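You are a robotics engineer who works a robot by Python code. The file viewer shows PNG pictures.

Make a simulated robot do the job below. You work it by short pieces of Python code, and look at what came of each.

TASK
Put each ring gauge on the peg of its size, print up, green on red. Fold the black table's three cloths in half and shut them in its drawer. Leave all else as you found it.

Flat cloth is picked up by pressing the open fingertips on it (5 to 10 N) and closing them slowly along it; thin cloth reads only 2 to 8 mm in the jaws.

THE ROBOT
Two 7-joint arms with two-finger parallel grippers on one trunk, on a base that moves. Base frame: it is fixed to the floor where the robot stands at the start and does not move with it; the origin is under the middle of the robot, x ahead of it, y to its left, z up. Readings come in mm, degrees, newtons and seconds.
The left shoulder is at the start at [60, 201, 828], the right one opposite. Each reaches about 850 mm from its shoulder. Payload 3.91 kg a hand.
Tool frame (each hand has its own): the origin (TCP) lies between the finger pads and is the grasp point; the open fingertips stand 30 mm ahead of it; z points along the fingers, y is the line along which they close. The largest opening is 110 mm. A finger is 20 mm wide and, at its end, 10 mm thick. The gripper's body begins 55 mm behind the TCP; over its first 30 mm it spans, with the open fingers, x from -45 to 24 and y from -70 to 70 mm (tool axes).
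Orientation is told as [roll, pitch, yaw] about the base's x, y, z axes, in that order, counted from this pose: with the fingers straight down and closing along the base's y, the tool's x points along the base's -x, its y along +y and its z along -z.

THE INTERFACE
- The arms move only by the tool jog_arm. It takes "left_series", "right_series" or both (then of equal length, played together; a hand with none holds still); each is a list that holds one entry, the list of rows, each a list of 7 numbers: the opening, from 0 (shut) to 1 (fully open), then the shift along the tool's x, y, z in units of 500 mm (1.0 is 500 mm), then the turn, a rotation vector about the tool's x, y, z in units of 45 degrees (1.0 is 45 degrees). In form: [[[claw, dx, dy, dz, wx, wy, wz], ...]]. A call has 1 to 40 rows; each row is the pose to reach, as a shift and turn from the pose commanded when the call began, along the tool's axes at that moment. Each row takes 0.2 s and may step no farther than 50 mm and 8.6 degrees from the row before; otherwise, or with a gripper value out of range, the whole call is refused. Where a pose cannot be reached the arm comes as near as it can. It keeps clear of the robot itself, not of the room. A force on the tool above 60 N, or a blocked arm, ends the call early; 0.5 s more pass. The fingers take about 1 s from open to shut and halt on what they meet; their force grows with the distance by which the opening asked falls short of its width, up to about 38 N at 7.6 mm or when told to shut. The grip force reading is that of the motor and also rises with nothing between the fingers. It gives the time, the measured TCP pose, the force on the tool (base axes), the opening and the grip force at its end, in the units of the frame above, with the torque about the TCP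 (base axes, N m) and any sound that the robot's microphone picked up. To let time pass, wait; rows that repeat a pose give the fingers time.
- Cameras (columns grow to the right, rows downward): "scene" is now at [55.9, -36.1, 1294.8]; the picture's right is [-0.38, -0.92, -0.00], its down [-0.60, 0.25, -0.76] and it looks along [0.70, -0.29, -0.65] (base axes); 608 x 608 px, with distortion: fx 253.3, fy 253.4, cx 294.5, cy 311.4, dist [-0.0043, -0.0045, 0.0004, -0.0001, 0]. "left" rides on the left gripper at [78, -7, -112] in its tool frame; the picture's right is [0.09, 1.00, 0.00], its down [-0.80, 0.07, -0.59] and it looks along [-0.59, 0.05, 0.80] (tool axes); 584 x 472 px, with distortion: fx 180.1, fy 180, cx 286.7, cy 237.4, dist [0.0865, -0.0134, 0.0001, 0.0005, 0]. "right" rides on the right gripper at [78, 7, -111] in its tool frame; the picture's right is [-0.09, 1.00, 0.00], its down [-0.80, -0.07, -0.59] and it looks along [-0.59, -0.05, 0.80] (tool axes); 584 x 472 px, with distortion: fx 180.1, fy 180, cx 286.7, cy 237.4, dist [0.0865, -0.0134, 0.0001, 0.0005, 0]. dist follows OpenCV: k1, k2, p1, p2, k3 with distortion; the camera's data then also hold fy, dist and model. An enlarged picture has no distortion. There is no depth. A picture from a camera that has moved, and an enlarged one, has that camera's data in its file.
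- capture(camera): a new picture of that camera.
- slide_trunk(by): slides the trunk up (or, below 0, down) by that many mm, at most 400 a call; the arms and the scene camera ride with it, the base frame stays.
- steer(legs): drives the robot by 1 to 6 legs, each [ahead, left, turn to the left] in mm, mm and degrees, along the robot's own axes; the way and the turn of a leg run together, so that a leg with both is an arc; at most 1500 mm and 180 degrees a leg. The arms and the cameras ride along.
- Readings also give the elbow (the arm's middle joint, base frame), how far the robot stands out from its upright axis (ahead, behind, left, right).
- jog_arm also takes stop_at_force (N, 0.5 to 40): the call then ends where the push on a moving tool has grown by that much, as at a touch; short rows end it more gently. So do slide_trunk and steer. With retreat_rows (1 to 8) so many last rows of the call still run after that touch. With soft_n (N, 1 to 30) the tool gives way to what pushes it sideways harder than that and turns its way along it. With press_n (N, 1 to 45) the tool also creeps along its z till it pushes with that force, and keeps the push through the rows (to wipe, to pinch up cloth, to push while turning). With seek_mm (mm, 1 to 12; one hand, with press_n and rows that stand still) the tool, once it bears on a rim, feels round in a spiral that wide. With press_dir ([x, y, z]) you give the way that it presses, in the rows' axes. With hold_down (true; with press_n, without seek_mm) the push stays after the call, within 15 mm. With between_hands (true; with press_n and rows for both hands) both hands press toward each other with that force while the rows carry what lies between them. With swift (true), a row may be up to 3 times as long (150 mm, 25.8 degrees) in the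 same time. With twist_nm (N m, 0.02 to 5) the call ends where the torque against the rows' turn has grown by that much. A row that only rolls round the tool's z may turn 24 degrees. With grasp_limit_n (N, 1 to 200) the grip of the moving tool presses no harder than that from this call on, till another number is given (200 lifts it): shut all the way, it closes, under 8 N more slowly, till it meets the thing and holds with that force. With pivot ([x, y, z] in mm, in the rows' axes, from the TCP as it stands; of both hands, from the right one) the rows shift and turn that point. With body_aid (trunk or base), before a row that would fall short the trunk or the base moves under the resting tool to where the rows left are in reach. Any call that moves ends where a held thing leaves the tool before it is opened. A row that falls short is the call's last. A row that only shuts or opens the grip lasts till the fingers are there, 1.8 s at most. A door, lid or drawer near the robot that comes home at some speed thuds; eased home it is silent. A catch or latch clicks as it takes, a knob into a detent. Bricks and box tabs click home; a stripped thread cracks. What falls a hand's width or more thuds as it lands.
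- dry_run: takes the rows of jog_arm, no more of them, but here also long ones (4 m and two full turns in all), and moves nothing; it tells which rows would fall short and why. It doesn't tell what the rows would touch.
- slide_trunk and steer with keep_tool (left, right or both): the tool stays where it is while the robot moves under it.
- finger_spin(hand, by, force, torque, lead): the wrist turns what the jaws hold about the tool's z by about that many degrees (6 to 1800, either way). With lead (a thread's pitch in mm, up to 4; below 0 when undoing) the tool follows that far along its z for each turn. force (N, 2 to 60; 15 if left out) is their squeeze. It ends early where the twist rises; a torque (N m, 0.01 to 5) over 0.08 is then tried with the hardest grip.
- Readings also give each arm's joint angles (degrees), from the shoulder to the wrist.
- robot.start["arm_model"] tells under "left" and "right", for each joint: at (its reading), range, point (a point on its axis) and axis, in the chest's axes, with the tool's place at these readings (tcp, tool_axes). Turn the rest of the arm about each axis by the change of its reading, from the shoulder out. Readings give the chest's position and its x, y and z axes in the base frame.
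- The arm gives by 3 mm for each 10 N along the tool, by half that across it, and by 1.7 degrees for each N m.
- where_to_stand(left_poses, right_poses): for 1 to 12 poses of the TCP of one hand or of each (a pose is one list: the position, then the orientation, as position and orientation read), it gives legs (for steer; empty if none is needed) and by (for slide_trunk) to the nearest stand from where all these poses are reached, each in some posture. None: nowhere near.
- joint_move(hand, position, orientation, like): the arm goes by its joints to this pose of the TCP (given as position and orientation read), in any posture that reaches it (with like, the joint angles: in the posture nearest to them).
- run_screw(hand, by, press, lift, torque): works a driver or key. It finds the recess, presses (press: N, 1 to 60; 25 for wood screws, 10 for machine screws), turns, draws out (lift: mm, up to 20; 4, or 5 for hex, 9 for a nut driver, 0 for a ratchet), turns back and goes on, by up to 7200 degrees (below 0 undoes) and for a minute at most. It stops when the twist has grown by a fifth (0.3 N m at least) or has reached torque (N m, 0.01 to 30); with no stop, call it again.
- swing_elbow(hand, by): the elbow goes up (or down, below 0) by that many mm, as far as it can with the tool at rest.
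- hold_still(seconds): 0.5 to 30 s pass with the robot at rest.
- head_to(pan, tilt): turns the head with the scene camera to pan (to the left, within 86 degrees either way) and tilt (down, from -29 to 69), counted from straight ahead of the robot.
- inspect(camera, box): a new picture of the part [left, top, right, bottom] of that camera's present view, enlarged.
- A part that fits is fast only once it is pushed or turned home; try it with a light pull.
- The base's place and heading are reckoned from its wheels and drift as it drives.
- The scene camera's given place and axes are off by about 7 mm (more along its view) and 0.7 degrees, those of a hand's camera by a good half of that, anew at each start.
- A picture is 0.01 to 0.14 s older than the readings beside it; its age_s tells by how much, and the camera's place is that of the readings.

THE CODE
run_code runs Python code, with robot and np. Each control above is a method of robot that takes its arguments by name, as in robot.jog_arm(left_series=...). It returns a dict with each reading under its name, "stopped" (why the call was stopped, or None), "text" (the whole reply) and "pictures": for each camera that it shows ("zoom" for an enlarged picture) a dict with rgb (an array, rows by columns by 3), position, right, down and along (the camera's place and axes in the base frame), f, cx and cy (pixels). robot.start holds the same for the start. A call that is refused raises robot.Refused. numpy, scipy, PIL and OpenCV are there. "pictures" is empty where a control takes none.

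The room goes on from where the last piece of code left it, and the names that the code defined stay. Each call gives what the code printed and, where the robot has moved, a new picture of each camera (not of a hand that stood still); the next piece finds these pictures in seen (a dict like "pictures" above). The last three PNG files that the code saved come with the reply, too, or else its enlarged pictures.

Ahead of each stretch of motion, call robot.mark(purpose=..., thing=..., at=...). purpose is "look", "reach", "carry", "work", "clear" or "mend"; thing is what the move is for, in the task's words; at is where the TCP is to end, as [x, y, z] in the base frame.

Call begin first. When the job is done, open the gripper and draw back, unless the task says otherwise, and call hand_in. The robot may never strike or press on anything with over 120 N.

Request:
begin()

```text
The code runs in /workdir/runs/start0.
time_s: 0.0
left_position: [444.6, -30.4, 913.3]
left_orientation: [0.1, 0.0, 0.0]
left_contact_force: [0.0, 0.0, 0.0]
left_moment: [0.0, 0.0, 0.0]
left_finger_gap: 110.0
left_grip_force: 0.0
left_joint angles: [-41.7, 35.5, -3.7, 69.6, -13.5, 87.8, 40.6]
left_elbow: [206.0, 173.0, 1131.0]
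right_position: [334.4, -384.6, 865.2]
right_orientation: [0.1, 0.1, 0.1]
right_contact_force: [0.0, 0.0, 0.0]
right_moment: [0.0, 0.0, 0.0]
right_finger_gap: 110.0
right_grip_force: 0.0
right_joint angles: [16.7, -3.7, -1.1, 102.2, -19.7, 76.0, -14.0]
right_elbow: [39.0, -311.0, 1147.0]
trunk travel left (down, up): [-272.0, 318.0]
robot x, y, heading: [2.7, 0.5, 0.2]
stands out: [500.0, 290.0, 300.0, 460.0]
chest position: [1.1, -0.8, 827.6]
chest axes: [[1.0, 0.0, -0.0014], [0.0, 1.0, 0.0009], [0.0014, -0.0009, 1.0]]
head pan, tilt: [-22.5, 40.2]
at 0 s; pictures: scene, right, left
```

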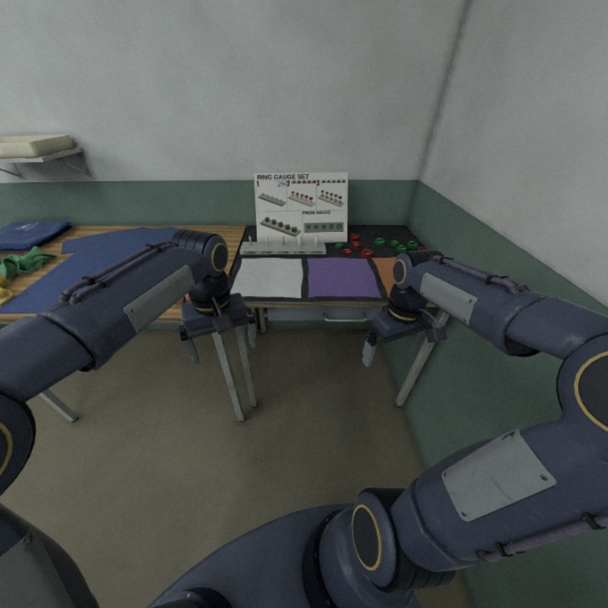

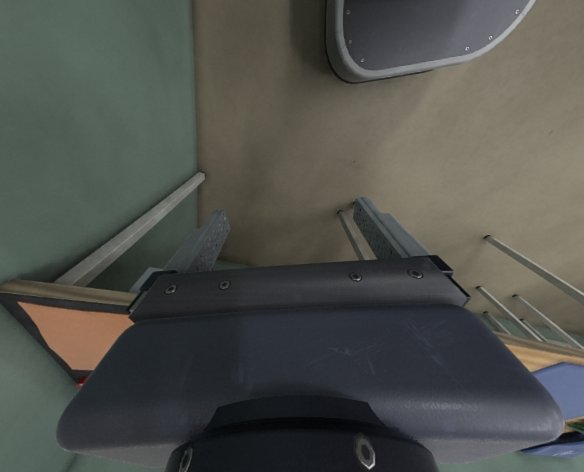

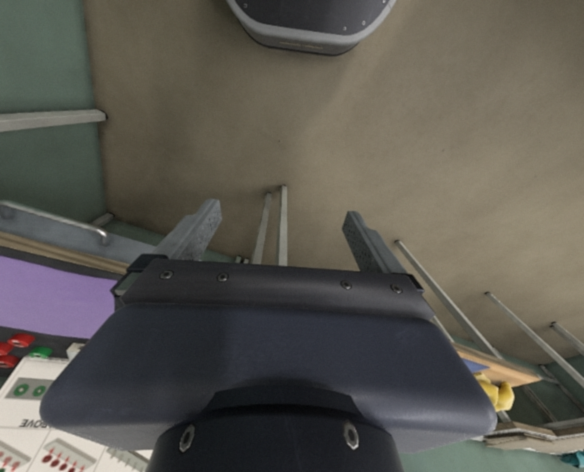

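```python
print(robot.start.keys())
print({k:v for k,v in robot.start['pictures']['scene'].items() if k!='rgb'})
print(robot.start['arm_model'])
from PIL import Image
r=robot.inspect(camera='scene',box=[245,160,365,260]); Image.fromarray(r['pictures']['zoom']['rgb']).save('a.png')
print(r['text'])
r=robot.inspect(camera='scene',box=[325,205,445,305]); Image.fromarray(r['pictures']['zoom']['rgb']).save('b.png')
r=robot.inspect(camera='scene',box=[210,200,470,430]); Image.fromarray(r['pictures']['zoom']['rgb']).save('c.png')
```

```text
dict_keys(['stopped', 'text', 'time_s', 'left_position', 'left_orientation', 'left_contact_force', 'left_moment', 'left_finger_gap', 'left_grip_force', 'left_joint angles', 'left_elbow', 'right_position', 'right_orientation', 'right_contact_force', 'right_moment', 'right_finger_gap', 'right_grip_force', 'right_joint angles', 'right_elbow', 'trunk travel left (down, up)', 'robot x, y, heading', 'stands out', 'chest position', 'chest axes', 'head pan, tilt', 'pictures', 'arm_model'])
{'position': array([  55.9,  -36.1, 1294.8]), 'right': array([-3.831e-01, -9.237e-01, -3.000e-04]), 'down': array([-0.5974,  0.2481, -0.7626]), 'along': array([ 0.7045, -0.292 , -0.6469]), 'f': 253.3, 'cx': 294.5, 'cy': 311.4, 'fy': 253.4, 'dist': array([-0.0043, -0.0045,  0.0004, -0.0001,  0.    ]), 'model': 'radial', 'age_s': 0.023}
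{'left': {'at': [-41.74, 35.47, -3.66, 69.61, -13.47, 87.77, 40.57], 'range': [[-129.0, 129.0], [-84.0, 118.0], [-147.0, 147.0], [2.0, 152.0], [-164.0, 164.0], [-115.0, 115.0], [-172.0, 172.0]], 'point': [[59.1, 146.8, -151.0], [58.9, 202.2, 0.1], [102.6, 193.8, 91.2], [204.8, 174.2, 303.7], [280.6, 109.3, 300.0], [441.7, -28.5, 292.2], [441.8, -28.6, 222.2]], 'axis': [[-0.0013, 0.3438, 0.9391], [0.6661, 0.7007, -0.2556], [-0.4317, 0.0828, -0.8982], [0.6259, 0.7445, -0.2322], [-0.7592, 0.6498, 0.0369], [0.6503, 0.7597, 0.0006], [-0.0019, 0.0009, 1.0]], 'slides': [False, False, False, False, False, False, False], 'tcp': [442.0, -28.7, 87.2], 'tool_axes': [[-1.0, -0.0002, -0.0019], [-0.0002, 1.0, -0.0009], [0.0019, -0.0009, -1.0]]}, 'right': {'at': [16.73, -3.67, -1.05, 102.15, -19.69, 75.99, -14.04], 'range': [[-129.0, 129.0], [-84.0, 118.0], [-147.0, 147.0], [2.0, 152.0], [-164.0, 164.0], [-115.0, 115.0], [-172.0, 172.0]], 'point': [[59.1, -145.6, -150.7], [58.9, -200.6, 0.5], [52.5, -233.5, 96.2], [37.7, -310.2, 319.6], [131.8, -333.4, 295.5], [331.7, -382.9, 244.5], [331.8, -382.9, 174.5]], 'axis': [[0.0013, 0.342, -0.9397], [0.2874, 0.8999, 0.3279], [-0.0625, -0.324, 0.944], [0.305, 0.8944, 0.3272], [0.9422, -0.2332, -0.2406], [0.2403, 0.9707, 0.0001], [0.0015, -0.0002, -1.0]], 'slides': [False, False, False, False, False, False, False], 'tcp': [332.0, -383.0, 39.5], 'tool_axes': [[-1.0, -0.0023, -0.0015], [-0.0023, 1.0, -0.0002], [0.0015, -0.0002, -1.0]]}}
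5.05 times; it has an f, cx and cy of its own
at 0 s; pictures: a.png, b.png, c.png
```

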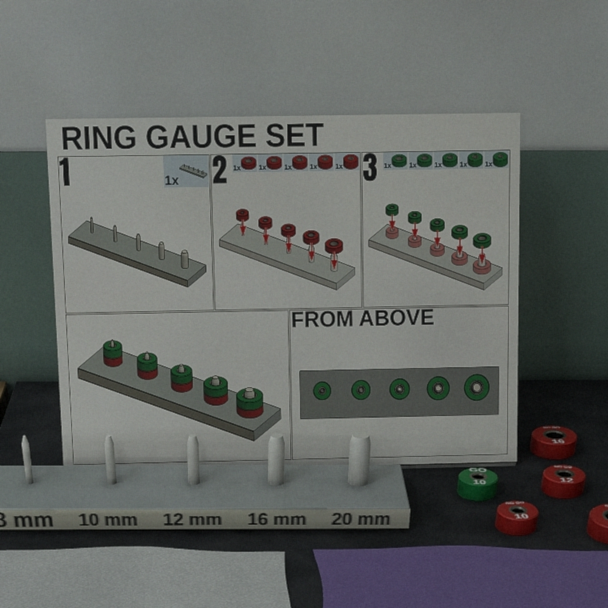

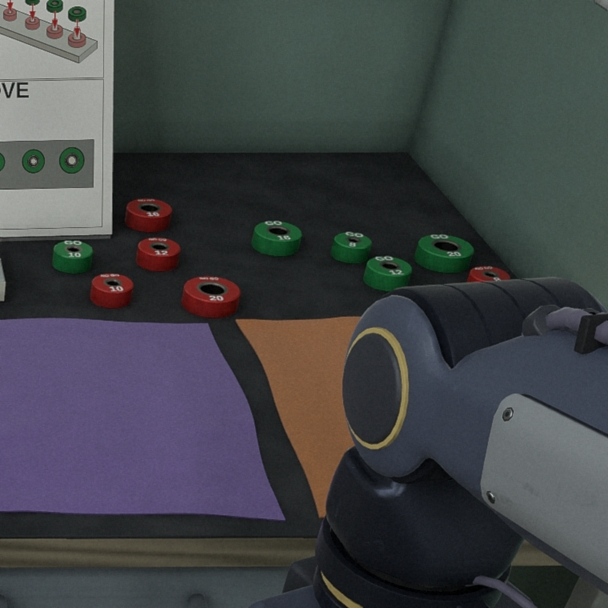

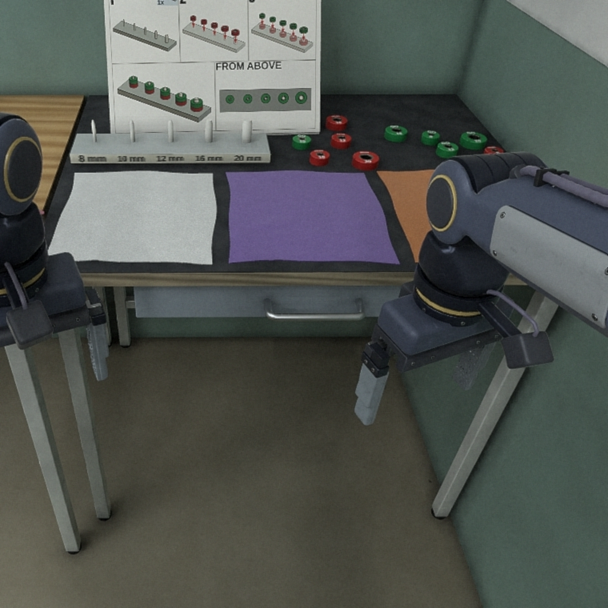

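```python
import cv2, json
from scipy.spatial.transform import Rotation as Rot
np.set_printoptions(precision=1,suppress=True,linewidth=150)
def K(p): return np.array([[p['f'],0,p['cx']],[0,p.get('fy',p['f']),p['cy']],[0,0,1.]])
def D(p): return np.array(p.get('dist',np.zeros(5)),float)
def CR(p):
    M=np.array([p['right'],p['down'],p['along']],float).T
    u,s,vt=np.linalg.svd(M); return u@vt
def ray(p,uv):
    x=cv2.undistortPointsIter(np.array([[uv]],float),K(p),D(p),None,None,(3,100,1e-9))[0,0]
    d=CR(p)@np.array([x[0],x[1],1.]); return np.array(p['position'],float),d/np.linalg.norm(d)
def onz(p,uv,z):
    o,d=ray(p,uv); return o+d*(z-o[2])/d[2]
def proj(p,X):
    X=np.atleast_2d(np.array(X,float)); c=(X-p['position'])@CR(p)
    return cv2.projectPoints(c,np.zeros(3),np.zeros(3),K(p),D(p))[0][:,0].squeeze()
def tri(*obs):
    A=np.zeros((3,3));b=np.zeros(3);rs=[ray(p,uv) for p,uv in obs]
    for o,d in rs:
        M=np.eye(3)-np.outer(d,d);A+=M;b+=M@o
    X=np.linalg.solve(A,b)
    return X,np.array([np.linalg.norm(np.cross(X-o,d)) for o,d in rs])
def zoom(cam,box,name):
    r=robot.inspect(camera=cam,box=[int(v) for v in box]); p=r['pictures']['zoom']; Image.fromarray(p['rgb']).save(name); return p
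def crop(p,box,name,s=4):
    im=Image.fromarray(p['rgb']).crop(box); im.resize((im.width*s,im.height*s),Image.BICUBIC).save(name)
S0=robot.start['pictures']
zc=r['pictures']['zoom']
for n,uv in dict(legFR=(440,516),legFL=(104,518),legBL=(125,345),othFR=(72,552)).items(): print(n,onz(zc,uv,0))
for z in (700,750,800):
    print(z,[onz(zc,uv,z) for uv in [(78,273),(400,273),(88,96),(457,95)]])
zl=zoom('left',[0,170,160,330],'a.png')
zr=zoom('right',[0,240,160,400],'b.png')
zs=zoom('scene',[290,270,390,370],'c.png')
```

```text
legFR [ 505.4 -842.3    0. ]
legFL [ 804.  -109.6   -0. ]
legBL [1334.1 -325.3    0. ]
othFR [752.3 -21.    0. ]
700 [array([ 831.4, -147.2,  700. ]), array([ 629.6, -633. ,  700. ]), array([1553. , -350.7,  700. ]), array([ 1190.6, -1239.8,   700. ])]
750 [array([ 766.2, -137.9,  750. ]), array([ 581.4, -582.8,  750. ]), array([1427.1, -324.3,  750. ]), array([ 1095.2, -1138.6,   750. ])]
800 [array([ 701. , -128.5,  800. ]), array([ 533.2, -532.7,  800. ]), array([1301.3, -297.8,  800. ]), array([  999.8, -1037.4,   800. ])]
at 0 s; pictures: a.png, b.png, c.png
```

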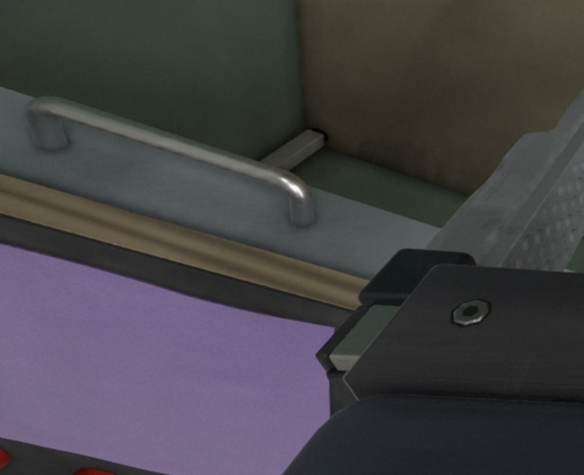

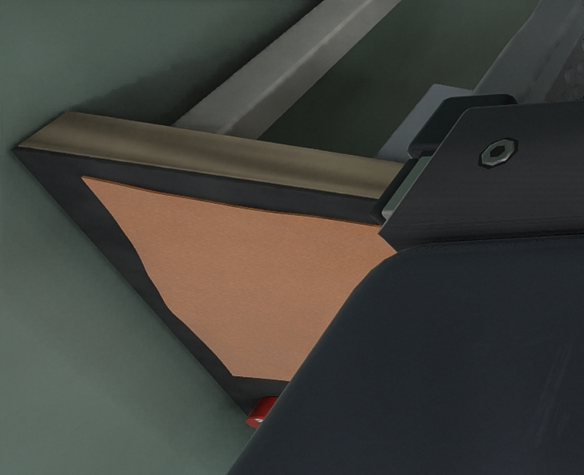

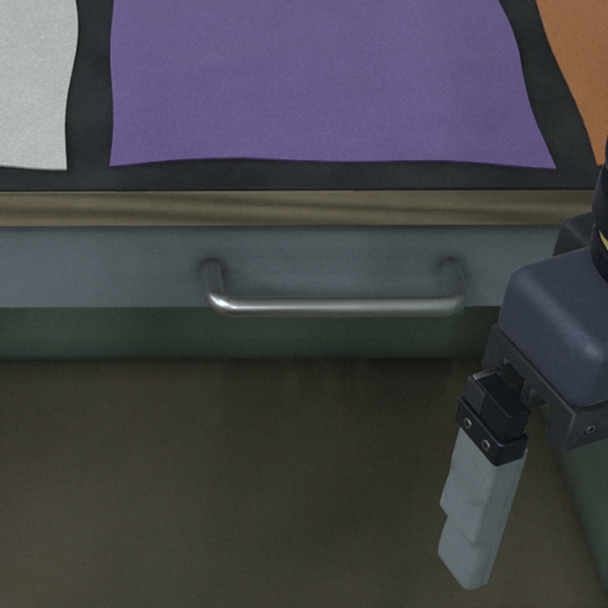

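```python
print(tri((zl,(50,140)),(zs,(450,267))))
print(tri((zl,(301,218)),(zs,(211,267))))
print(tri((zl,(38,106)),(zs,(455,303))))
print(tri((zl,(294,186)),(zs,(220,303))))
zb=zoom('scene',[325,205,445,305],'b.png')
print(tri((zr,(233,376)),(zb,(500,314))))
zw=zoom('scene',[215,225,335,325],'a.png')
zl2=zoom('left',[0,300,130,470],'c.png')
```

```text
(array([ 594.2, -527.8,  705.7]), array([3.3, 3.3]))
(array([ 650.6, -399.7,  702.6]), array([2.9, 2.9]))
(array([ 565.3, -510.8,  709. ]), array([4.5, 4.5]))
(array([ 620. , -389.5,  703.6]), array([3.3, 3.3]))
(array([ 714.5, -891.1,  794.7]), array([5.7, 5.7]))
at 0 s; pictures: b.png, a.png, c.png
```

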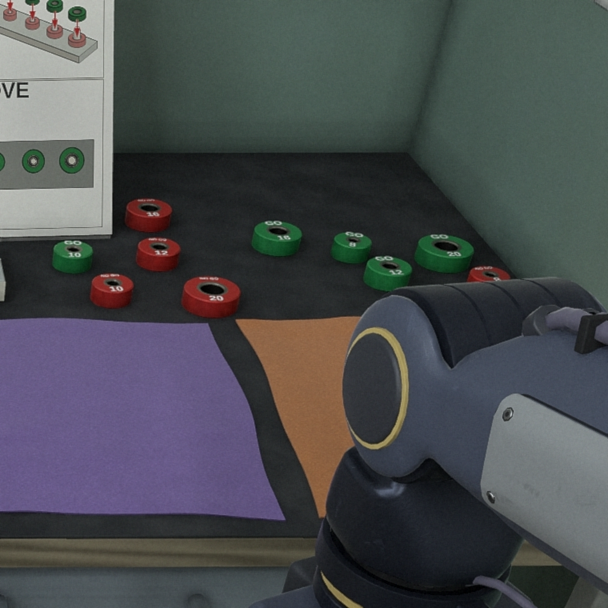

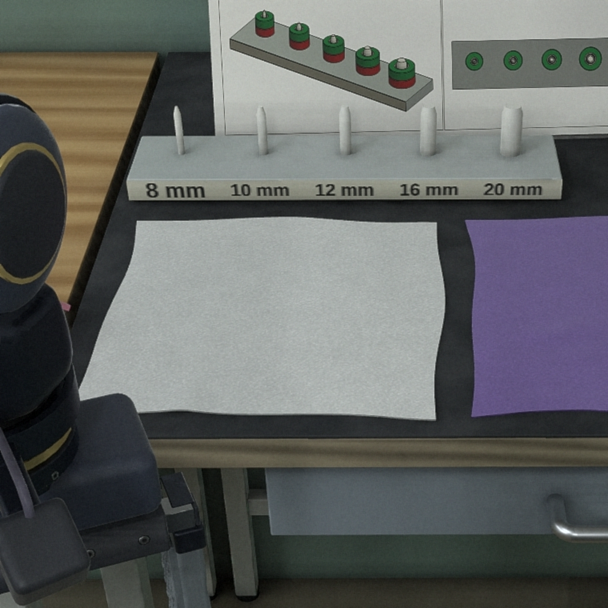

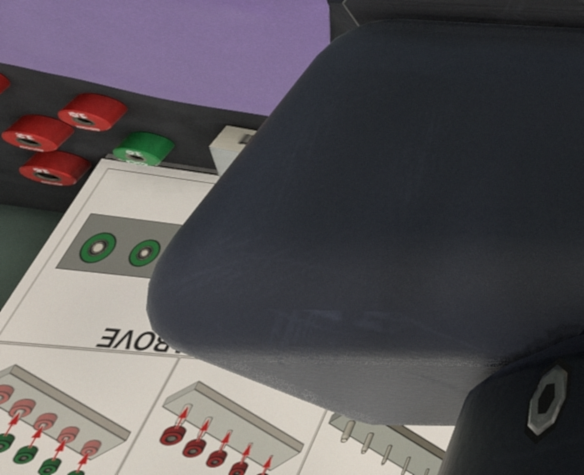

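```python
for a,b in [((91,118),(112,284)),((37,139),(158,248)),((50,174),(149,208)),((141,155),(73,250))]:
    print(tri((zl2,a),(zb,b)))
# table front edge: scene line and right camera line
for z in (760,770,780):
    a=onz(zw,(170,438),z);b=onz(zb,(300,538),z); d=(b-a)/np.linalg.norm(b-a)
    c=onz(zr,(12,150),z);e=onz(zr,(370,198),z); f=onz(zl,(0,215),z); g=onz(zl,(350,310),z)
    print(z,a,b,np.degrees(np.arctan2(d[1],d[0])),c,e,[round(float(np.cross(d,q-a)[2]),1) for q in (c,e,f,g)])
```

```text
(array([ 918.1, -643.1,  778.1]), array([4.8, 4.8]))
(array([ 964.8, -720.7,  777.6]), array([5., 5.]))
(array([1037.9, -757.8,  779.8]), array([4.6, 4.6]))
(array([ 989.4, -645.1,  778.3]), array([4.8, 4.8]))
760 [ 747.3 -152.2  760. ] [ 569.8 -583.   760. ] -112.40399408573627 [ 487.5 -893.9  760. ] [ 550.5 -713.2  760. ] [42.5, 31.8, 18.0, 13.9]
770 [ 734.4 -150.1  770. ] [ 560.1 -572.7  770. ] -112.40399408573627 [ 476.8 -870.2  770. ] [ 536.9 -697.8  770. ] [36.3, 26.2, 15.2, 11.3]
780 [ 721.5 -147.9  780. ] [ 550.5 -562.5  780. ] -112.40399408573626 [ 466.1 -846.4  780. ] [ 523.3 -682.4  780. ] [30.2, 20.5, 12.4, 8.6]
at 0 s; pictures: none, as the robot has not moved
```

```python
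TH=-22.4
def Rz(d): return Rot.from_euler('z',d,degrees=True).as_matrix()
def T(X): return np.array(X,float)@Rz(TH)
def B(U): return np.array(U,float)@Rz(TH).T
ZT=762
rings0=dict(r16=(149,208),r12=(158,248),r10=(112,284),r20=(211,289),g10=(73,250),g16=(277,231),g8=(352,241),g12=(388,266),g20=(445,246),r8=(490,273))
for k,uv in rings0.items(): print(k,T(onz(zb,uv,ZT+18)))
for uv in [(181,152),(264,152),(346,152),(428,152),(510,152)]: print('peg',T(onz(zw,uv,ZT+28)))
for uv in [(128,199),(561,199)]: print('stand',T(onz(zw,uv,ZT)))
for uv in [(137,221),(437,222),(436,419),(80,412),(465,220),(472,416)]: print('cloth',T(onz(zw,uv,ZT)))
for uv in [(208,323),(285,519),(236,320),(320,516)]: print('cloth',T(onz(zb,uv,ZT)))
print('back right',T(onz(zb,(410,153),ZT)),'card',T(onz(zb,(112,236),ZT)))
for uv in [(450,520),(480,590),(400,380)]: print('wall',T(onz(zc,uv,0)))
for uv in [(196,20),(198,160)]: print('wall',T(onz(S0['right'],uv,0)))
for z in (30,150,300):
  print(z,[onz(S0['left'],uv,z) for uv in [(243,35),(268,49),(340,55),(360,45),(395,5)]],[onz(S0['right'],uv,z) for uv in [(326,20),(335,72),(350,82),(470,62),(530,15)]])
Image.fromarray(S0['scene']['rgb']).resize((1216,1216),Image.BICUBIC).save('a.png')
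```

```text
r16 [1238.6 -305.8  780. ]
r12 [1151.8 -298.1  780. ]
r10 [1081.4 -244.9  780. ]
r20 [1071.8 -328.7  780. ]
g10 [1147.9 -220.2  780. ]
g16 [1187.2 -415.7  780. ]
g8 [1165.7 -479.1  780. ]
g12 [1115.1 -495.6  780. ]
g20 [1155.1 -560.7  780. ]
r8 [1101.2 -581.   780. ]
peg [1119.7  181.3  790. ]
peg [1119.5  108.1  790. ]
peg [1119.3   35.8  790. ]
peg [1119.1  -36.6  790. ]
peg [1118.9 -108.9  790. ]
stand [1086.1  226.5  762. ]
stand [1085.  -152.9  762. ]
cloth [1046.5  212.5  762. ]
cloth [1044.1  -43.3  762. ]
cloth [767.1 -36.3 762. ]
cloth [775.7 209.7 762. ]
cloth [1047.5  -67.3  762. ]
cloth [770.4 -61.2 762. ]
cloth [1044.8 -323.6  762. ]
cloth [ 767.6 -316.2  762. ]
cloth [1050.  -348.8  762. ]
cloth [ 771.  -341.3  762. ]
back right [1420.5 -624.   762. ] card [1215.8 -268.9  762. ]
wall [ 778.1 -606.4    0. ]
wall [ 618.4 -617.9    0. ]
wall [1212.2 -604.2    0. ]
wall [ 287.1 -605.6    0. ]
wall [ 743.8 -603.1    0. ]
30 [array([ 211.8, -210.2,   30. ]), array([ 235.8, -120.2,   30. ]), array([228.4, 150.9,  30. ]), array([199.6, 216.7,  30. ]), array([107.3, 300.4,  30. ])] [array([  74.6, -233.8,   30. ]), array([ 198.3, -192.4,   30. ]), array([ 231.7, -132.6,   30. ]), array([230.3, 281.2,  30. ]), array([139. , 409.5,  30. ])]
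150 [array([ 230.5, -189.4,  150. ]), array([ 251.7, -110.3,  150. ]), array([245.1, 128.2, 150. ]), array([219.8, 186. , 150. ]), array([138.6, 259.6, 150. ])] [array([  97.6, -252.3,  150. ]), array([ 205.7, -216.1,  150. ]), array([ 234.8, -163.9,  150. ]), array([233.6, 197.5, 150. ]), array([153.9, 309.5, 150. ])]
300 [array([ 253.9, -163.4,  300. ]), array([271.4, -97.9, 300. ]), array([266. ,  99.7, 300. ]), array([245.1, 147.6, 300. ]), array([177.8, 208.6, 300. ])] [array([ 126.4, -275.3,  300. ]), array([ 214.9, -245.7,  300. ]), array([ 238.7, -203. ,  300. ]), array([237.7,  92.8, 300. ]), array([172.5, 184.5, 300. ])]
at 0 s; pictures: a.png
```

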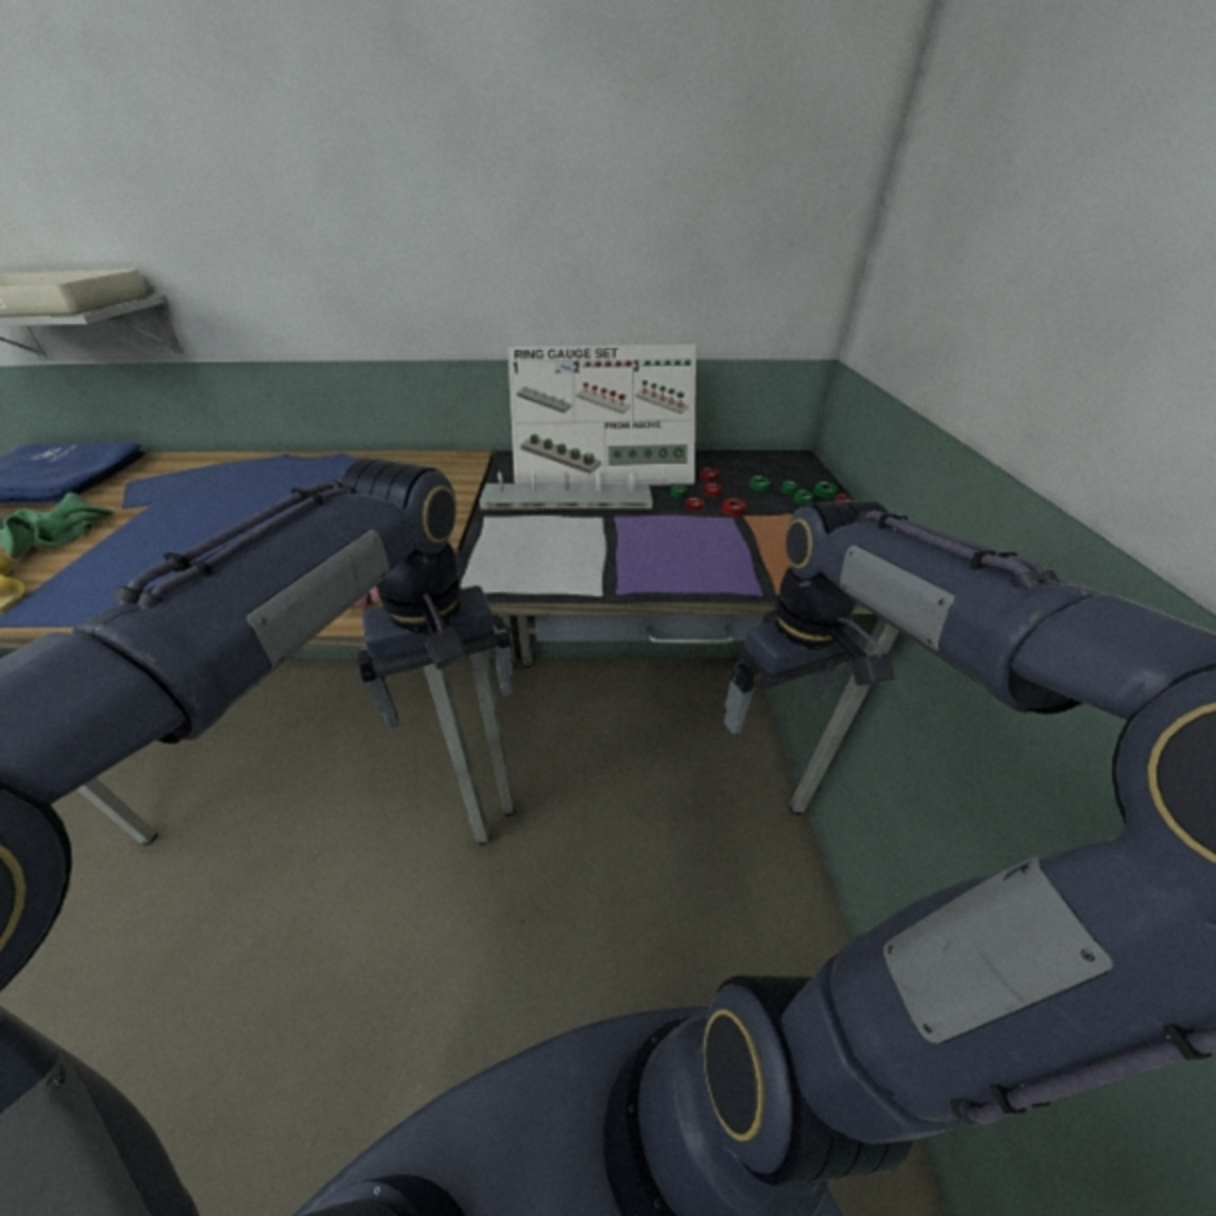

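```python
from scipy.spatial.transform import Slerp
R0=np.diag([-1.,1,-1])
def ori2R(o): return Rot.from_euler('xyz',o,degrees=True).as_matrix()@R0
def R2ori(R): return Rot.from_matrix(R@R0).as_euler('xyz',degrees=True)
def TR(yaw,tilt=0,roll=0): return ori2R([roll,-tilt,yaw+TH])   # yaw relative to the table
ST=dict(robot.start)
LOG=[]
def upd(r):
    for k,v in r.items():
        if k not in('pictures','text'): ST[k]=v
    for c,p in r.get('pictures',{}).items():
        if c in('left','right'): p['tcp']=np.array(ST[c+'_position'],float);p['R']=ori2R(ST[c+'_orientation'])
    return r
def pose(h): return np.array(ST[h+'_position'],float),ori2R(ST[h+'_orientation'])
GRIP=dict(left=1.,right=1.)
def rep(r,hs=('left','right')):
    print('t',r.get('time_s'),'stopped',r.get('stopped'))
    for h in hs:
        o=np.array(ST[h+'_orientation'],float);o[2]-=TH
        print(h,'T',T(ST[h+'_position']),'o',o,'F',T(ST[h+'_contact_force']),'gap',ST[h+'_finger_gap'],'gf',ST[h+'_grip_force'],'elb',T(ST[h+'_elbow']),'q',ST[h+'_joint angles'])
    known=('time_s','left_','right_','trunk travel','robot x','stands out','chest','head pan','at ')
    for l in r['text'].split('\n'):
        if not l.startswith(known): print('  >',l)
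def ang(Ra,Rb): return np.degrees(Rot.from_matrix(Ra.T@Rb).magnitude())
def plan(h,wps,v=42,w=7.5,blend=25,n=None,vend=None,start=None):
    """wps: (table pos, R or None, opening in mm or None). Returns dense, blended, eased list of (p,R,g)."""
    p,R=start if start else pose(h); P=[p];Rs=[R];G=[GRIP[h]]
    for q,Rq,g in wps:
        P.append(B(q));Rs.append(Rs[-1] if Rq is None else Rq);G.append(G[-1] if g is None else g/110)
    L=[max(np.linalg.norm(P[i+1]-P[i]),ang(Rs[i],Rs[i+1])*v/w,1e-3) for i in range(len(P)-1)]
    s=np.r_[0,np.cumsum(L)];P=np.array(P);sl=Slerp(s,Rot.from_matrix(np.array(Rs)))
    tot=s[-1]
    if n is None: n=max(2,int(np.ceil(tot/v+1.5)))
    vel=np.ones(n)
    if n>=4: vel[0]=.5;vel[-1]=.3;vel[-2]=.7
    t=np.cumsum(vel)/vel.sum()*tot
    out=[]
    for ti in t:
        ti=min(ti,tot);b=min(blend,ti,tot-ti);ss=np.linspace(ti-b,ti+b,9)
        pp=np.array([np.interp(ss,s,P[:,k]).mean() for k in range(3)])
        out.append((pp,sl(ti).as_matrix(),float(np.interp(ti,s,G))))
    return out
def torows(h,path):
    p,R=pose(h)
    return [[float(np.clip(g,0,1))]+[float(x) for x in R.T@(q-p)/500]+[float(x) for x in Rot.from_matrix(R.T@Rq).as_rotvec(degrees=True)/45] for q,Rq,g in path]
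def run(paths,dry=False,show=True,**kw):
    n=max(len(p) for p in paths.values())
    a={h+'_series':[torows(h,p+[p[-1]]*(n-len(p)))] for h,p in paths.items()}
    if dry:
        r=robot.dry_run(**a);print(r['text']);return r
    r=upd(robot.jog_arm(**a,**kw))
    for h,p in paths.items(): GRIP[h]=p[-1][2]
    LOG.append(r)
    if show: rep(r,list(paths))
    return r
def go(h,wps,dry=False,v=42,w=7.5,blend=25,n=None,**kw): return run({h:plan(h,wps,v,w,blend,n)},dry,**kw)
def mark(p,t,U): robot.mark(purpose=p,thing=t,at=[float(x) for x in B(U)])
def PP(U,R): return [float(x) for x in B(U)]+[float(x) for x in R2ori(R)]
r=robot.where_to_stand(right_poses=[PP((1238,-312,795),TR(90,25)),PP((1101,-575,795),TR(-90,22)),PP((1113,181,820),TR(0,20)),PP((1113,181,900),TR(0,20))])
print(r['text'])
print([onz(S0['scene'],(u/2,v/2),z) for u,v in [(600,1025),(450,1090),(310,1210)] for z in (750,850)])
print(B((520,-100,0)))
```

```text
legs: [[525.0, -300.0, 0.0], [0.0, 0.0, 30.0]]
by: 0.0
[array([151.6, -85.9, 750. ]), array([134. , -76.7, 850. ]), array([158.8,  41.7, 750. ]), array([139.9,  27.4, 850. ]), array([131.3, 146.9, 750. ]), array([117.4, 113.3, 850. ])]
[ 442.7 -290.6    0. ]
at 0 s; pictures: scene
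```

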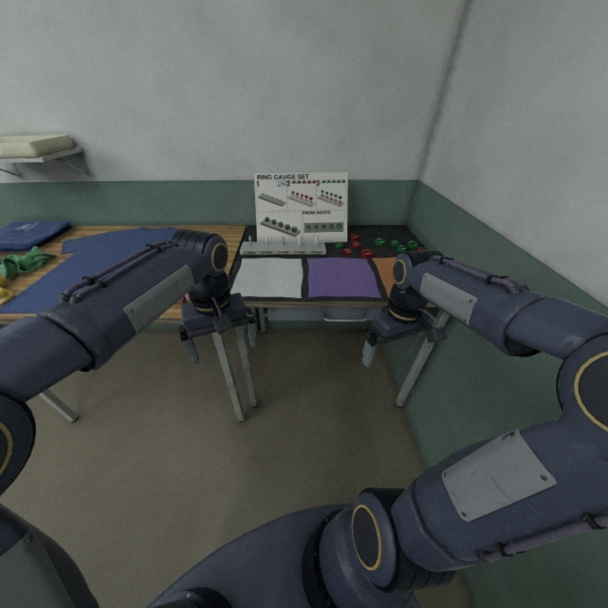

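```python
from scipy.optimize import least_squares
AM=robot.start['arm_model']
def fk(h,q):
    m=AM[h];Rr=np.eye(3);t=np.zeros(3);pts=[]
    for i in range(7):
        a=np.array(m['axis'][i]);a=a/np.linalg.norm(a);p=np.array(m['point'][i])
        pts.append(Rr@p+t)
        Ri=Rot.from_rotvec(a*np.radians(q[i]-m['at'][i])).as_matrix()
        t=Rr@(p-Ri@p)+t;Rr=Rr@Ri
    return Rr@np.array(m['tcp'])+t,Rr@np.array(m['tool_axes']).T,np.array(pts)
def ik(h,U,R,stand,q0=None,wq=0.02):
    u,v,z,hd=stand;Rc=Rz(hd+TH);c=B((u,v,z));p=Rc.T@(B(U)-c);Rt=Rc.T@R
    rg=np.array(AM[h]['range']);q0=np.array(AM[h]['at']) if q0 is None else np.array(q0,float)
    def f(q):
        a,b,_=fk(h,q);return np.r_[a-p,Rot.from_matrix(b.T@Rt).as_rotvec()*300,wq*(q-q0)]
    s=least_squares(f,np.clip(q0,rg[:,0]+3,rg[:,1]-3),bounds=(rg[:,0]+2,rg[:,1]-2))
    pts=fk(h,s.x)[2]
    return s.x,np.linalg.norm(s.fun[:6]),T(Rc@pts[3]+c)
tests=[((1238,-312,795),TR(90,25)),((1101,-575,795),TR(-90,22)),((1155,-555,795),TR(-90,15)),((1113,181,820),TR(0,20)),((1113,181,820),TR(30,20)),((1113,181,900),TR(30,20)),((1075,-245,795),TR(0,20))]
for stand in [(540,-100,1000,22.4),(540,-100,920,22.4),(570,-90,980,22.4)]:
    print(stand)
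    for U,R in tests: print(U,*ik('right',U,R,stand))
```

```text
(540, -100, 1000, 22.4)
(1238, -312, 795) [ 44.2  56.8  22.5  52.4 -11.9  67.1 -97.6] 0.017598219093480142 [ 953.1 -415.7 1107. ]
(1101, -575, 795) [ 23.3  44.3 -43.3  82.1  -5.1  35.   67.3] 0.014176355702767353 [ 936.  -338.4 1196.2]
(1155, -555, 795) [ 30.5  46.9 -31.1  67.7  -5.6  47.4  68. ] 0.011649347850306727 [ 942.3 -364.1 1174.9]
(1113, 181, 820) [-32.7  73.  -14.   53.9 -24.8  52.3  63.1] 0.014640864831318183 [ 872.8  -39.2 1153.6]
(1113, 181, 820) [-27.   68.   -6.8  61.3 -25.8  42.3  31.9] 0.011641266973679405 [ 894.4  -73.3 1168.7]
(1113, 181, 900) [-27.8  61.3  -3.5  58.7 -26.4  52.   30.3] 0.011299421122457385 [ 884.8  -94.2 1200.5]
(1075, -245, 795) [ -9.2  35.3 -35.  118.2  -6.8   5.    9.9] 0.020369004356979463 [ 873.6 -249.6 1270.7]
(540, -100, 920, 22.4)
(1238, -312, 795) [ 41.5  49.6  21.3  51.3  -9.2  74.6 -95.6] 0.017359145336418785 [ 938.5 -407.3 1068.3]
(1101, -575, 795) [ 22.5  33.3 -38.7  81.  -15.4  45.3  71. ] 0.01315340730225297 [ 891.6 -349.  1161.7]
(1155, -555, 795) [ 29.   38.7 -29.1  66.2 -10.1  56.7  68.4] 0.01073192204898724 [ 912.5 -365.1 1133.8]
(1113, 181, 820) [-33.4  66.5 -10.9  51.1 -26.1  61.7  60.8] 0.014701202483225215 [ 866.3  -58.7 1105.8]
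(1113, 181, 820) [-27.8  61.3  -3.5  58.7 -26.4  52.   30.3] 0.011299421122457385 [ 884.8  -94.2 1120.5]
(1113, 181, 900) [-29.1  57.3  -1.1  51.7 -26.   63.3  27.7] 0.013641951032942684 [ 874.7 -106.2 1139.9]
(1075, -245, 795) [ -1.2  19.  -18.3 116.8 -38.6  23.7  37. ] 0.025595016698458446 [ 813.  -320.5 1221.8]
(570, -90, 980, 22.4)
(1238, -312, 795) [ 47.5  50.1  23.5  62.3 -11.1  64.4 -97.8] 0.014388447716616999 [ 959.2 -421.2 1119.3]
(1101, -575, 795) [ 22.6  39.1 -45.3  87.6  -5.8  33.3  64.5] 0.014585652729626445 [ 946.3 -332.1 1199.1]
(1155, -555, 795) [ 29.8  41.5 -33.   74.4  -5.7  45.4  65.4] 0.011152220203009428 [ 953.1 -355.9 1180.7]
(1113, 181, 820) [-36.4  67.2 -15.1  63.3 -25.1  50.2  66.1] 0.014166328121447915 [ 883.4  -38.2 1167.1]
(1113, 181, 820) [-30.2  62.3  -7.7  70.  -26.7  40.4  35.5] 0.01195282903884049 [ 906.6  -73.5 1179.8]
(1113, 181, 900) [-30.2  55.7  -3.3  66.6 -27.8  51.1  33.9] 0.010491263787677431 [ 898.1  -99.5 1208.1]
(1075, -245, 795) [-14.   29.5 -39.9 124.4  -8.6   4.9  10. ] 0.023226479944448437 [ 874.  -249.6 1270.8]
at 0 s; pictures: none, as the robot has not moved
```

```python
mark('reach','ring gauges',(975,-329,1005))
r=upd(robot.slide_trunk(by=140));rep(r)
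r=go('left',[(T((330,300,1030)),ori2R([0,0,10]),None)])
r=upd(robot.steer(legs=[[440,-291,0]]));rep(r);print(ST['robot x, y, heading'],ST['chest position'],ST['stands out'])
```

```text
t 2.3 stopped None
left T [ 423.1  141.3 1052.4] o [ 0.1  0.1 22.4] F [-0.2  0.1  0. ] gap 110.0 gf 0.1 elb [ 125.5  238.8 1271. ] q [-41.7, 35.6, -3.7, 69.7, -13.4, 87.7, 40.5]
right T [ 456.1 -227.9 1004.1] o [ 0.1  0.2 22.5] F [-0.2 -0.4  0. ] gap 110.0 gf 0.0 elb [ 155.9 -273.2 1287. ] q [15.9, -3.5, -1.9, 102.3, -19.7, 75.8, -14.0]
t 5.2 stopped None
left T [ 189.8  403.8 1030.7] o [ 0.2  0.  32.2] F [ 0.  -0.1  0. ] gap 110.0 gf 0.1 elb [-106.3  313.1 1278. ] q [-20.8, -7.2, -18.8, 106.0, -22.8, 82.2, 15.4]
  > left joints allow a turn about the tool's z of: [190.0, -160.0]
t 15.5 stopped stopped in leg 1: the robot was blocked (trunk on something outside, right, 0.75 m up); the commanded pose is now the measured one
left T [ 651.3  311.7 1031.2] o [ 0.2  0.  32.2] F [-0.1 -0.4  0.7] gap 110.0 gf 0.0 elb [ 353.9  222.6 1278. ] q [-20.8, -7.2, -18.7, 106.0, -22.8, 82.3, 15.5]
right T [ 916.7 -319.6 1005.2] o [ 0.1  0.1 22.5] F [ 0.2 -0.5  0.4] gap 110.0 gf 0.0 elb [ 616.5 -364.6 1287. ] q [15.9, -3.5, -1.9, 102.1, -19.7, 75.9, -14.0]
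  > the trunk leant on something, up to 29 N
  > stops so far: 1
  > stopped in leg 1: the robot was blocked (trunk on something outside, right, 0.75 m up); the commanded pose is now the measured one
[389.7, -261.6, 0.0] [392.2, -260.6, 968.3] [380.0, 290.0, 390.0, 460.0]
at 16 s; pictures: scene, right, left
```

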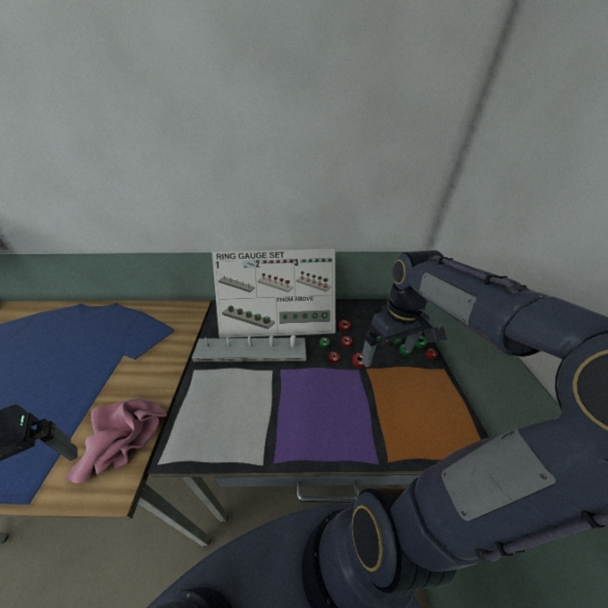

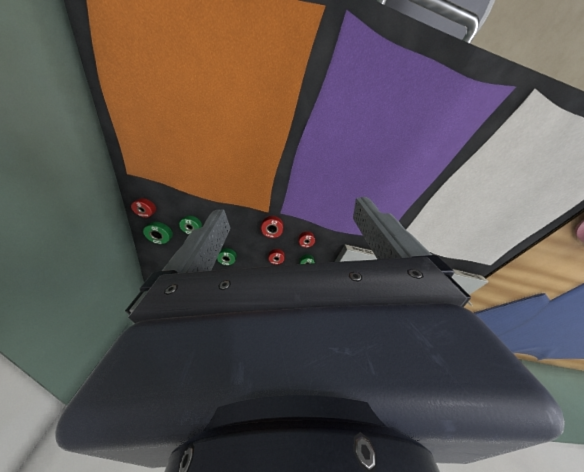

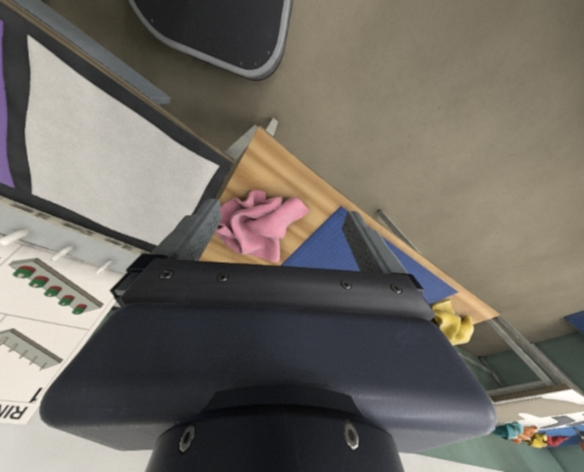

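```python
S1=dict(seen)
print(T(ST['chest position']),ST['trunk travel left (down, up)'])
zh=zoom('right',[370,0,520,100],'a.png')
zs1=zoom('scene',[270,420,430,580],'b.png')
zr1=zoom('right',[115,170,335,290],'c.png')
print(zr1['rgb'].shape)
```

```text
[461.9 -91.5 968.3] [-412.0, 178.0]
(475, 584, 3)
at 16 s; pictures: a.png, b.png, c.png
```

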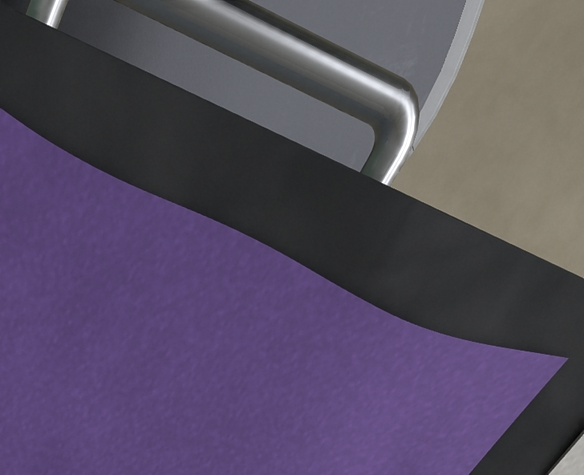

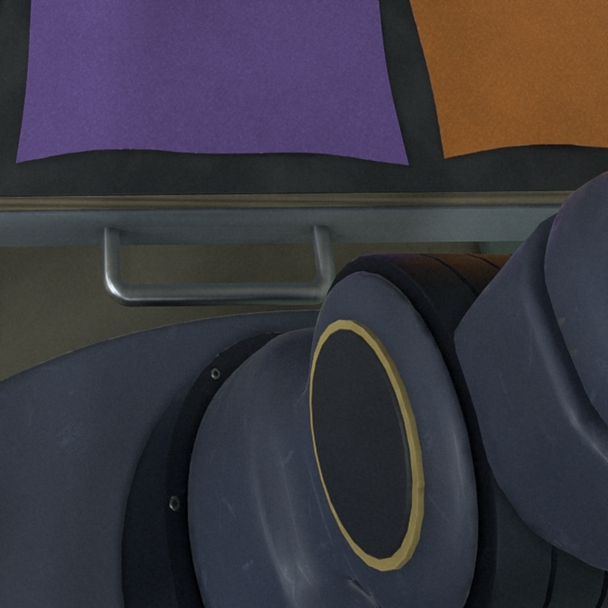

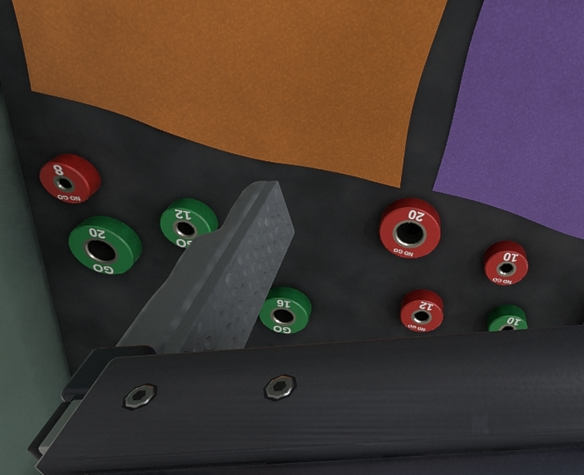

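```python
def tT(*o):
    X,e=tri(*o);return T(X),e
zs2=zoom('scene',[310,300,450,400],'a.png')
zs3=zoom('scene',[185,300,325,400],'b.png')
print('purple near left',tT((zs1,(17,163)),(zh,(568,357))), tT((zs1,(17,163)),(zs,(110,166))))
print('purple near right',tT((zs1,(408,165)),(S1['right'],(346,10))), tT((zs1,(408,165)),(zs,(556,169))))
print('handle',tT((zs1,(116,292)),(zh,(398,104))),tT((zs1,(116,292)),(zs,(220,303))),tT((zs1,(322,292)),(zs,(455,303))))
print('chest sil',[T(onz(zs1,(290,311),z)) for z in (750,800,850)])
```

```text
purple near left (array([743.9, -54.1, 782.7]), array([0.7, 0.7])) (array([742.8, -56.8, 782.7]), array([2.4, 2.4]))
purple near right (array([ 744.6, -301.5,  774.7]), array([0.8, 0.8])) (array([ 741.8, -302.8,  780.3]), array([2.4, 2.4]))
handle (array([ 690.7, -118.2,  714.6]), array([2.2, 2.2])) (array([ 688.5, -117.6,  729.6]), array([1.2, 1.2])) (array([ 688.1, -245.6,  729.6]), array([1.5, 1.5]))
chest sil [array([ 674.3, -219.2,  750. ]), array([ 663.2, -210.7,  800. ]), array([ 652.1, -202.2,  850. ])]
at 16 s; pictures: a.png, b.png
```

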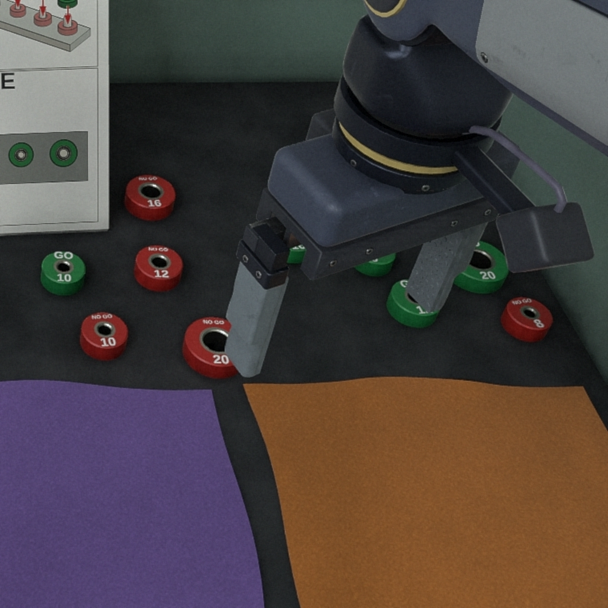

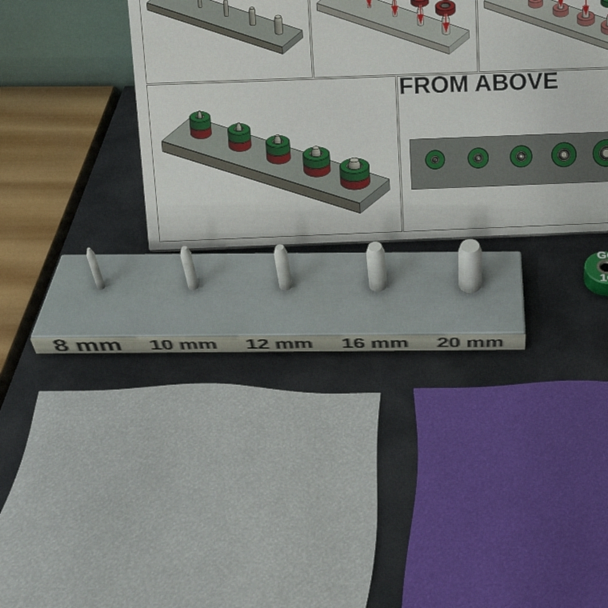

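```python
o2=dict(r16=(150,191),r12=(159,262),r10=(104,330),r20=(215,341),g10=(63,267),r8=(528,314))
o1=dict(r8=(65,184),g20=(101,251),g12=(186,230),g16=(284,316),r20=(410,233),r12=(422,316),r10=(506,269))
for k in rings0:
    ob=[(zb,rings0[k])]+([(zs2,o2[k])] if k in o2 else [])+([(zr1,o1[k])] if k in o1 else [])
    print(k,tT(*ob), tT(*ob[1:]) if len(ob)>2 else '')
for a,b in zip([(176,106),(261,106),(344,106),(428,108),(513,109)],[(90,248),(185,247),(280,246),(375,245),(470,245)]): print('pegtop',tT((zw,a),(zs3,b)))
for a,b in zip([(181,152),(264,152),(346,152),(428,152),(510,152)],[(99,286),(192,286),(284,286),(377,286),(469,286)]): print('pegfoot',tT((zw,a),(zs3,b)))
print('card BR',tT((zb,(112,236)),(zs2,(109,229))),'card TR',tT((S0['scene'],(348,172.5)),(S1['scene'],(335,249))),'card TL',tT((S0['scene'],(254,173)),(S1['scene'],(211.5,252.5))),'BL',tT((zs3,(149,250)),(S1['scene'],(219.5,337))))
print('table right edge',[T(onz(zr1,uv,780)) for uv in [(0,75),(68,370)]],[T(onz(zs2,uv,780)) for uv in [(545,285),(606,400)]],T(onz(S1['right'],(70,0),780)))
```

```text
r16 (array([1206.7, -294. ,  794.2]), array([3.7, 3.7])) 
r12 (array([1120.7, -283.7,  800. ]), array([7.3, 1.3, 7.8])) (array([1114.5, -280.7,  810.3]), array([3.7, 3.7]))
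r10 (array([1053.8, -232.7,  798.4]), array([6.6, 1.9, 7.1])) (array([1052.8, -230.3,  803.1]), array([3.9, 3.9]))
r20 (array([1045.3, -314.1,  796.6]), array([6.3, 2.3, 6.9])) (array([1044.1, -310.9,  800.7]), array([4., 4.]))
g10 (array([1118.2, -210.9,  794.5]), array([3.5, 3.5])) 
g16 (array([1161.4, -398.1,  796.5]), array([8.4, 8.4])) 
g8 (array([-230.6,  113.6, 1433.3]), array([0.])) 
g12 (array([1106.9, -484.1,  785.1]), array([7., 7.])) 
g20 (array([1156.1, -554. ,  779.3]), array([6.7, 6.7])) 
r8 (array([1085.6, -566.4,  785.8]), array([6.1, 6.5, 8. ])) (array([1215.6, -673.1,  624.7]), array([3.6, 3.6]))
pegtop (array([1088.4,  177.6,  847.6]), array([2.8, 2.8]))
pegtop (array([1089.6,  107.4,  847. ]), array([3.4, 3.4]))
pegtop (array([1092.2,   37.9,  845.5]), array([3.1, 3.1]))
pegtop (array([1097.1,  -32.3,  841.4]), array([3.4, 3.4]))
pegtop (array([1098.8, -103.7,  839.5]), array([3.8, 3.8]))
pegfoot (array([1086.7,  178.5,  807.6]), array([3.7, 3.7]))
pegfoot (array([1086.9,  107.9,  807.2]), array([3.8, 3.8]))
pegfoot (array([1087.2,   37.9,  806.8]), array([3.9, 3.9]))
pegfoot (array([1088.1,  -32.4,  805.9]), array([3.5, 3.5]))
pegfoot (array([1088.6, -102.6,  805.3]), array([3.5, 3.5]))
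card BR (array([1173. , -255.7,  782.1]), array([3.6, 3.6])) card TR (array([1316.7, -247.3, 1040.2]), array([4.5, 4.5])) card TL (array([1272.3,  161.3, 1049.1]), array([3.5, 3.5])) BL (array([ 522.3, -102.2, 1435.3]), array([0., 0.]))
table right edge [array([1022.7, -596.6,  780. ]), array([1324.3, -591.9,  780. ])] [array([1112. , -592.9,  780. ]), array([1001.3, -589.3,  780. ])] [ 836.9 -595.3  780. ]
at 16 s; pictures: none, as the robot has not moved
```

```python
ZT=780
GZ=27.
def tcpfor(G,R,off=(0,0,GZ)): return np.array(G,float)-T(R@np.array(off,float))
VIEWS=[('right',dict(S1['right'],tcp=pose('right')[0],R=pose('right')[1]))]
P1=pose('right')
zr1['tcp'],zr1['R']=P1
zr1b=zoom('right',[290,200,490,300],'a.png');zr1b['tcp'],zr1b['R']=P1
Rg=TR(15,20)
mark('reach','red 20 mm ring gauge',tcpfor((1042,-310,ZT+8.5),Rg))
r=go('right',[(tcpfor((1042,-310,ZT+8.5+70),Rg),Rg,80)])
def hz(h,box,name):
    p=zoom(h,box,name);p['tcp'],p['R']=pose(h);return p
def hzat(h,U,half,name):
    p=robot.capture(camera=h)['pictures'][h];c=proj(p,B(U));hw=half*584/472
    x0=int(np.clip(c[0]-hw,0,584-2*hw));y0=int(np.clip(c[1]-half,0,472-2*half))
    return hz(h,[x0,y0,x0+2*hw,y0+2*half],name)
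a2=hzat('right',(1042,-310,796),42,'b.png')
a2b=hz('right',[190,120,470,290],'c.png')
```

```text
t 17.5 stopped None
right T [1032.9 -312.6  883.6] o [  0.1 -20.   14.9] F [-0.2  0.   0. ] gap 79.0 gf 0.0 elb [ 717.  -356.7 1266. ] q [22.0, 14.1, -6.2, 105.4, -14.5, 33.1, -13.5]
  > right joints allow a turn about the tool's z of: [250.0, -200.0]
  > the trunk leant on something, up to 11 N
  > stops so far: 1
at 18 s; pictures: scene, right, a.png, b.png, c.png
```

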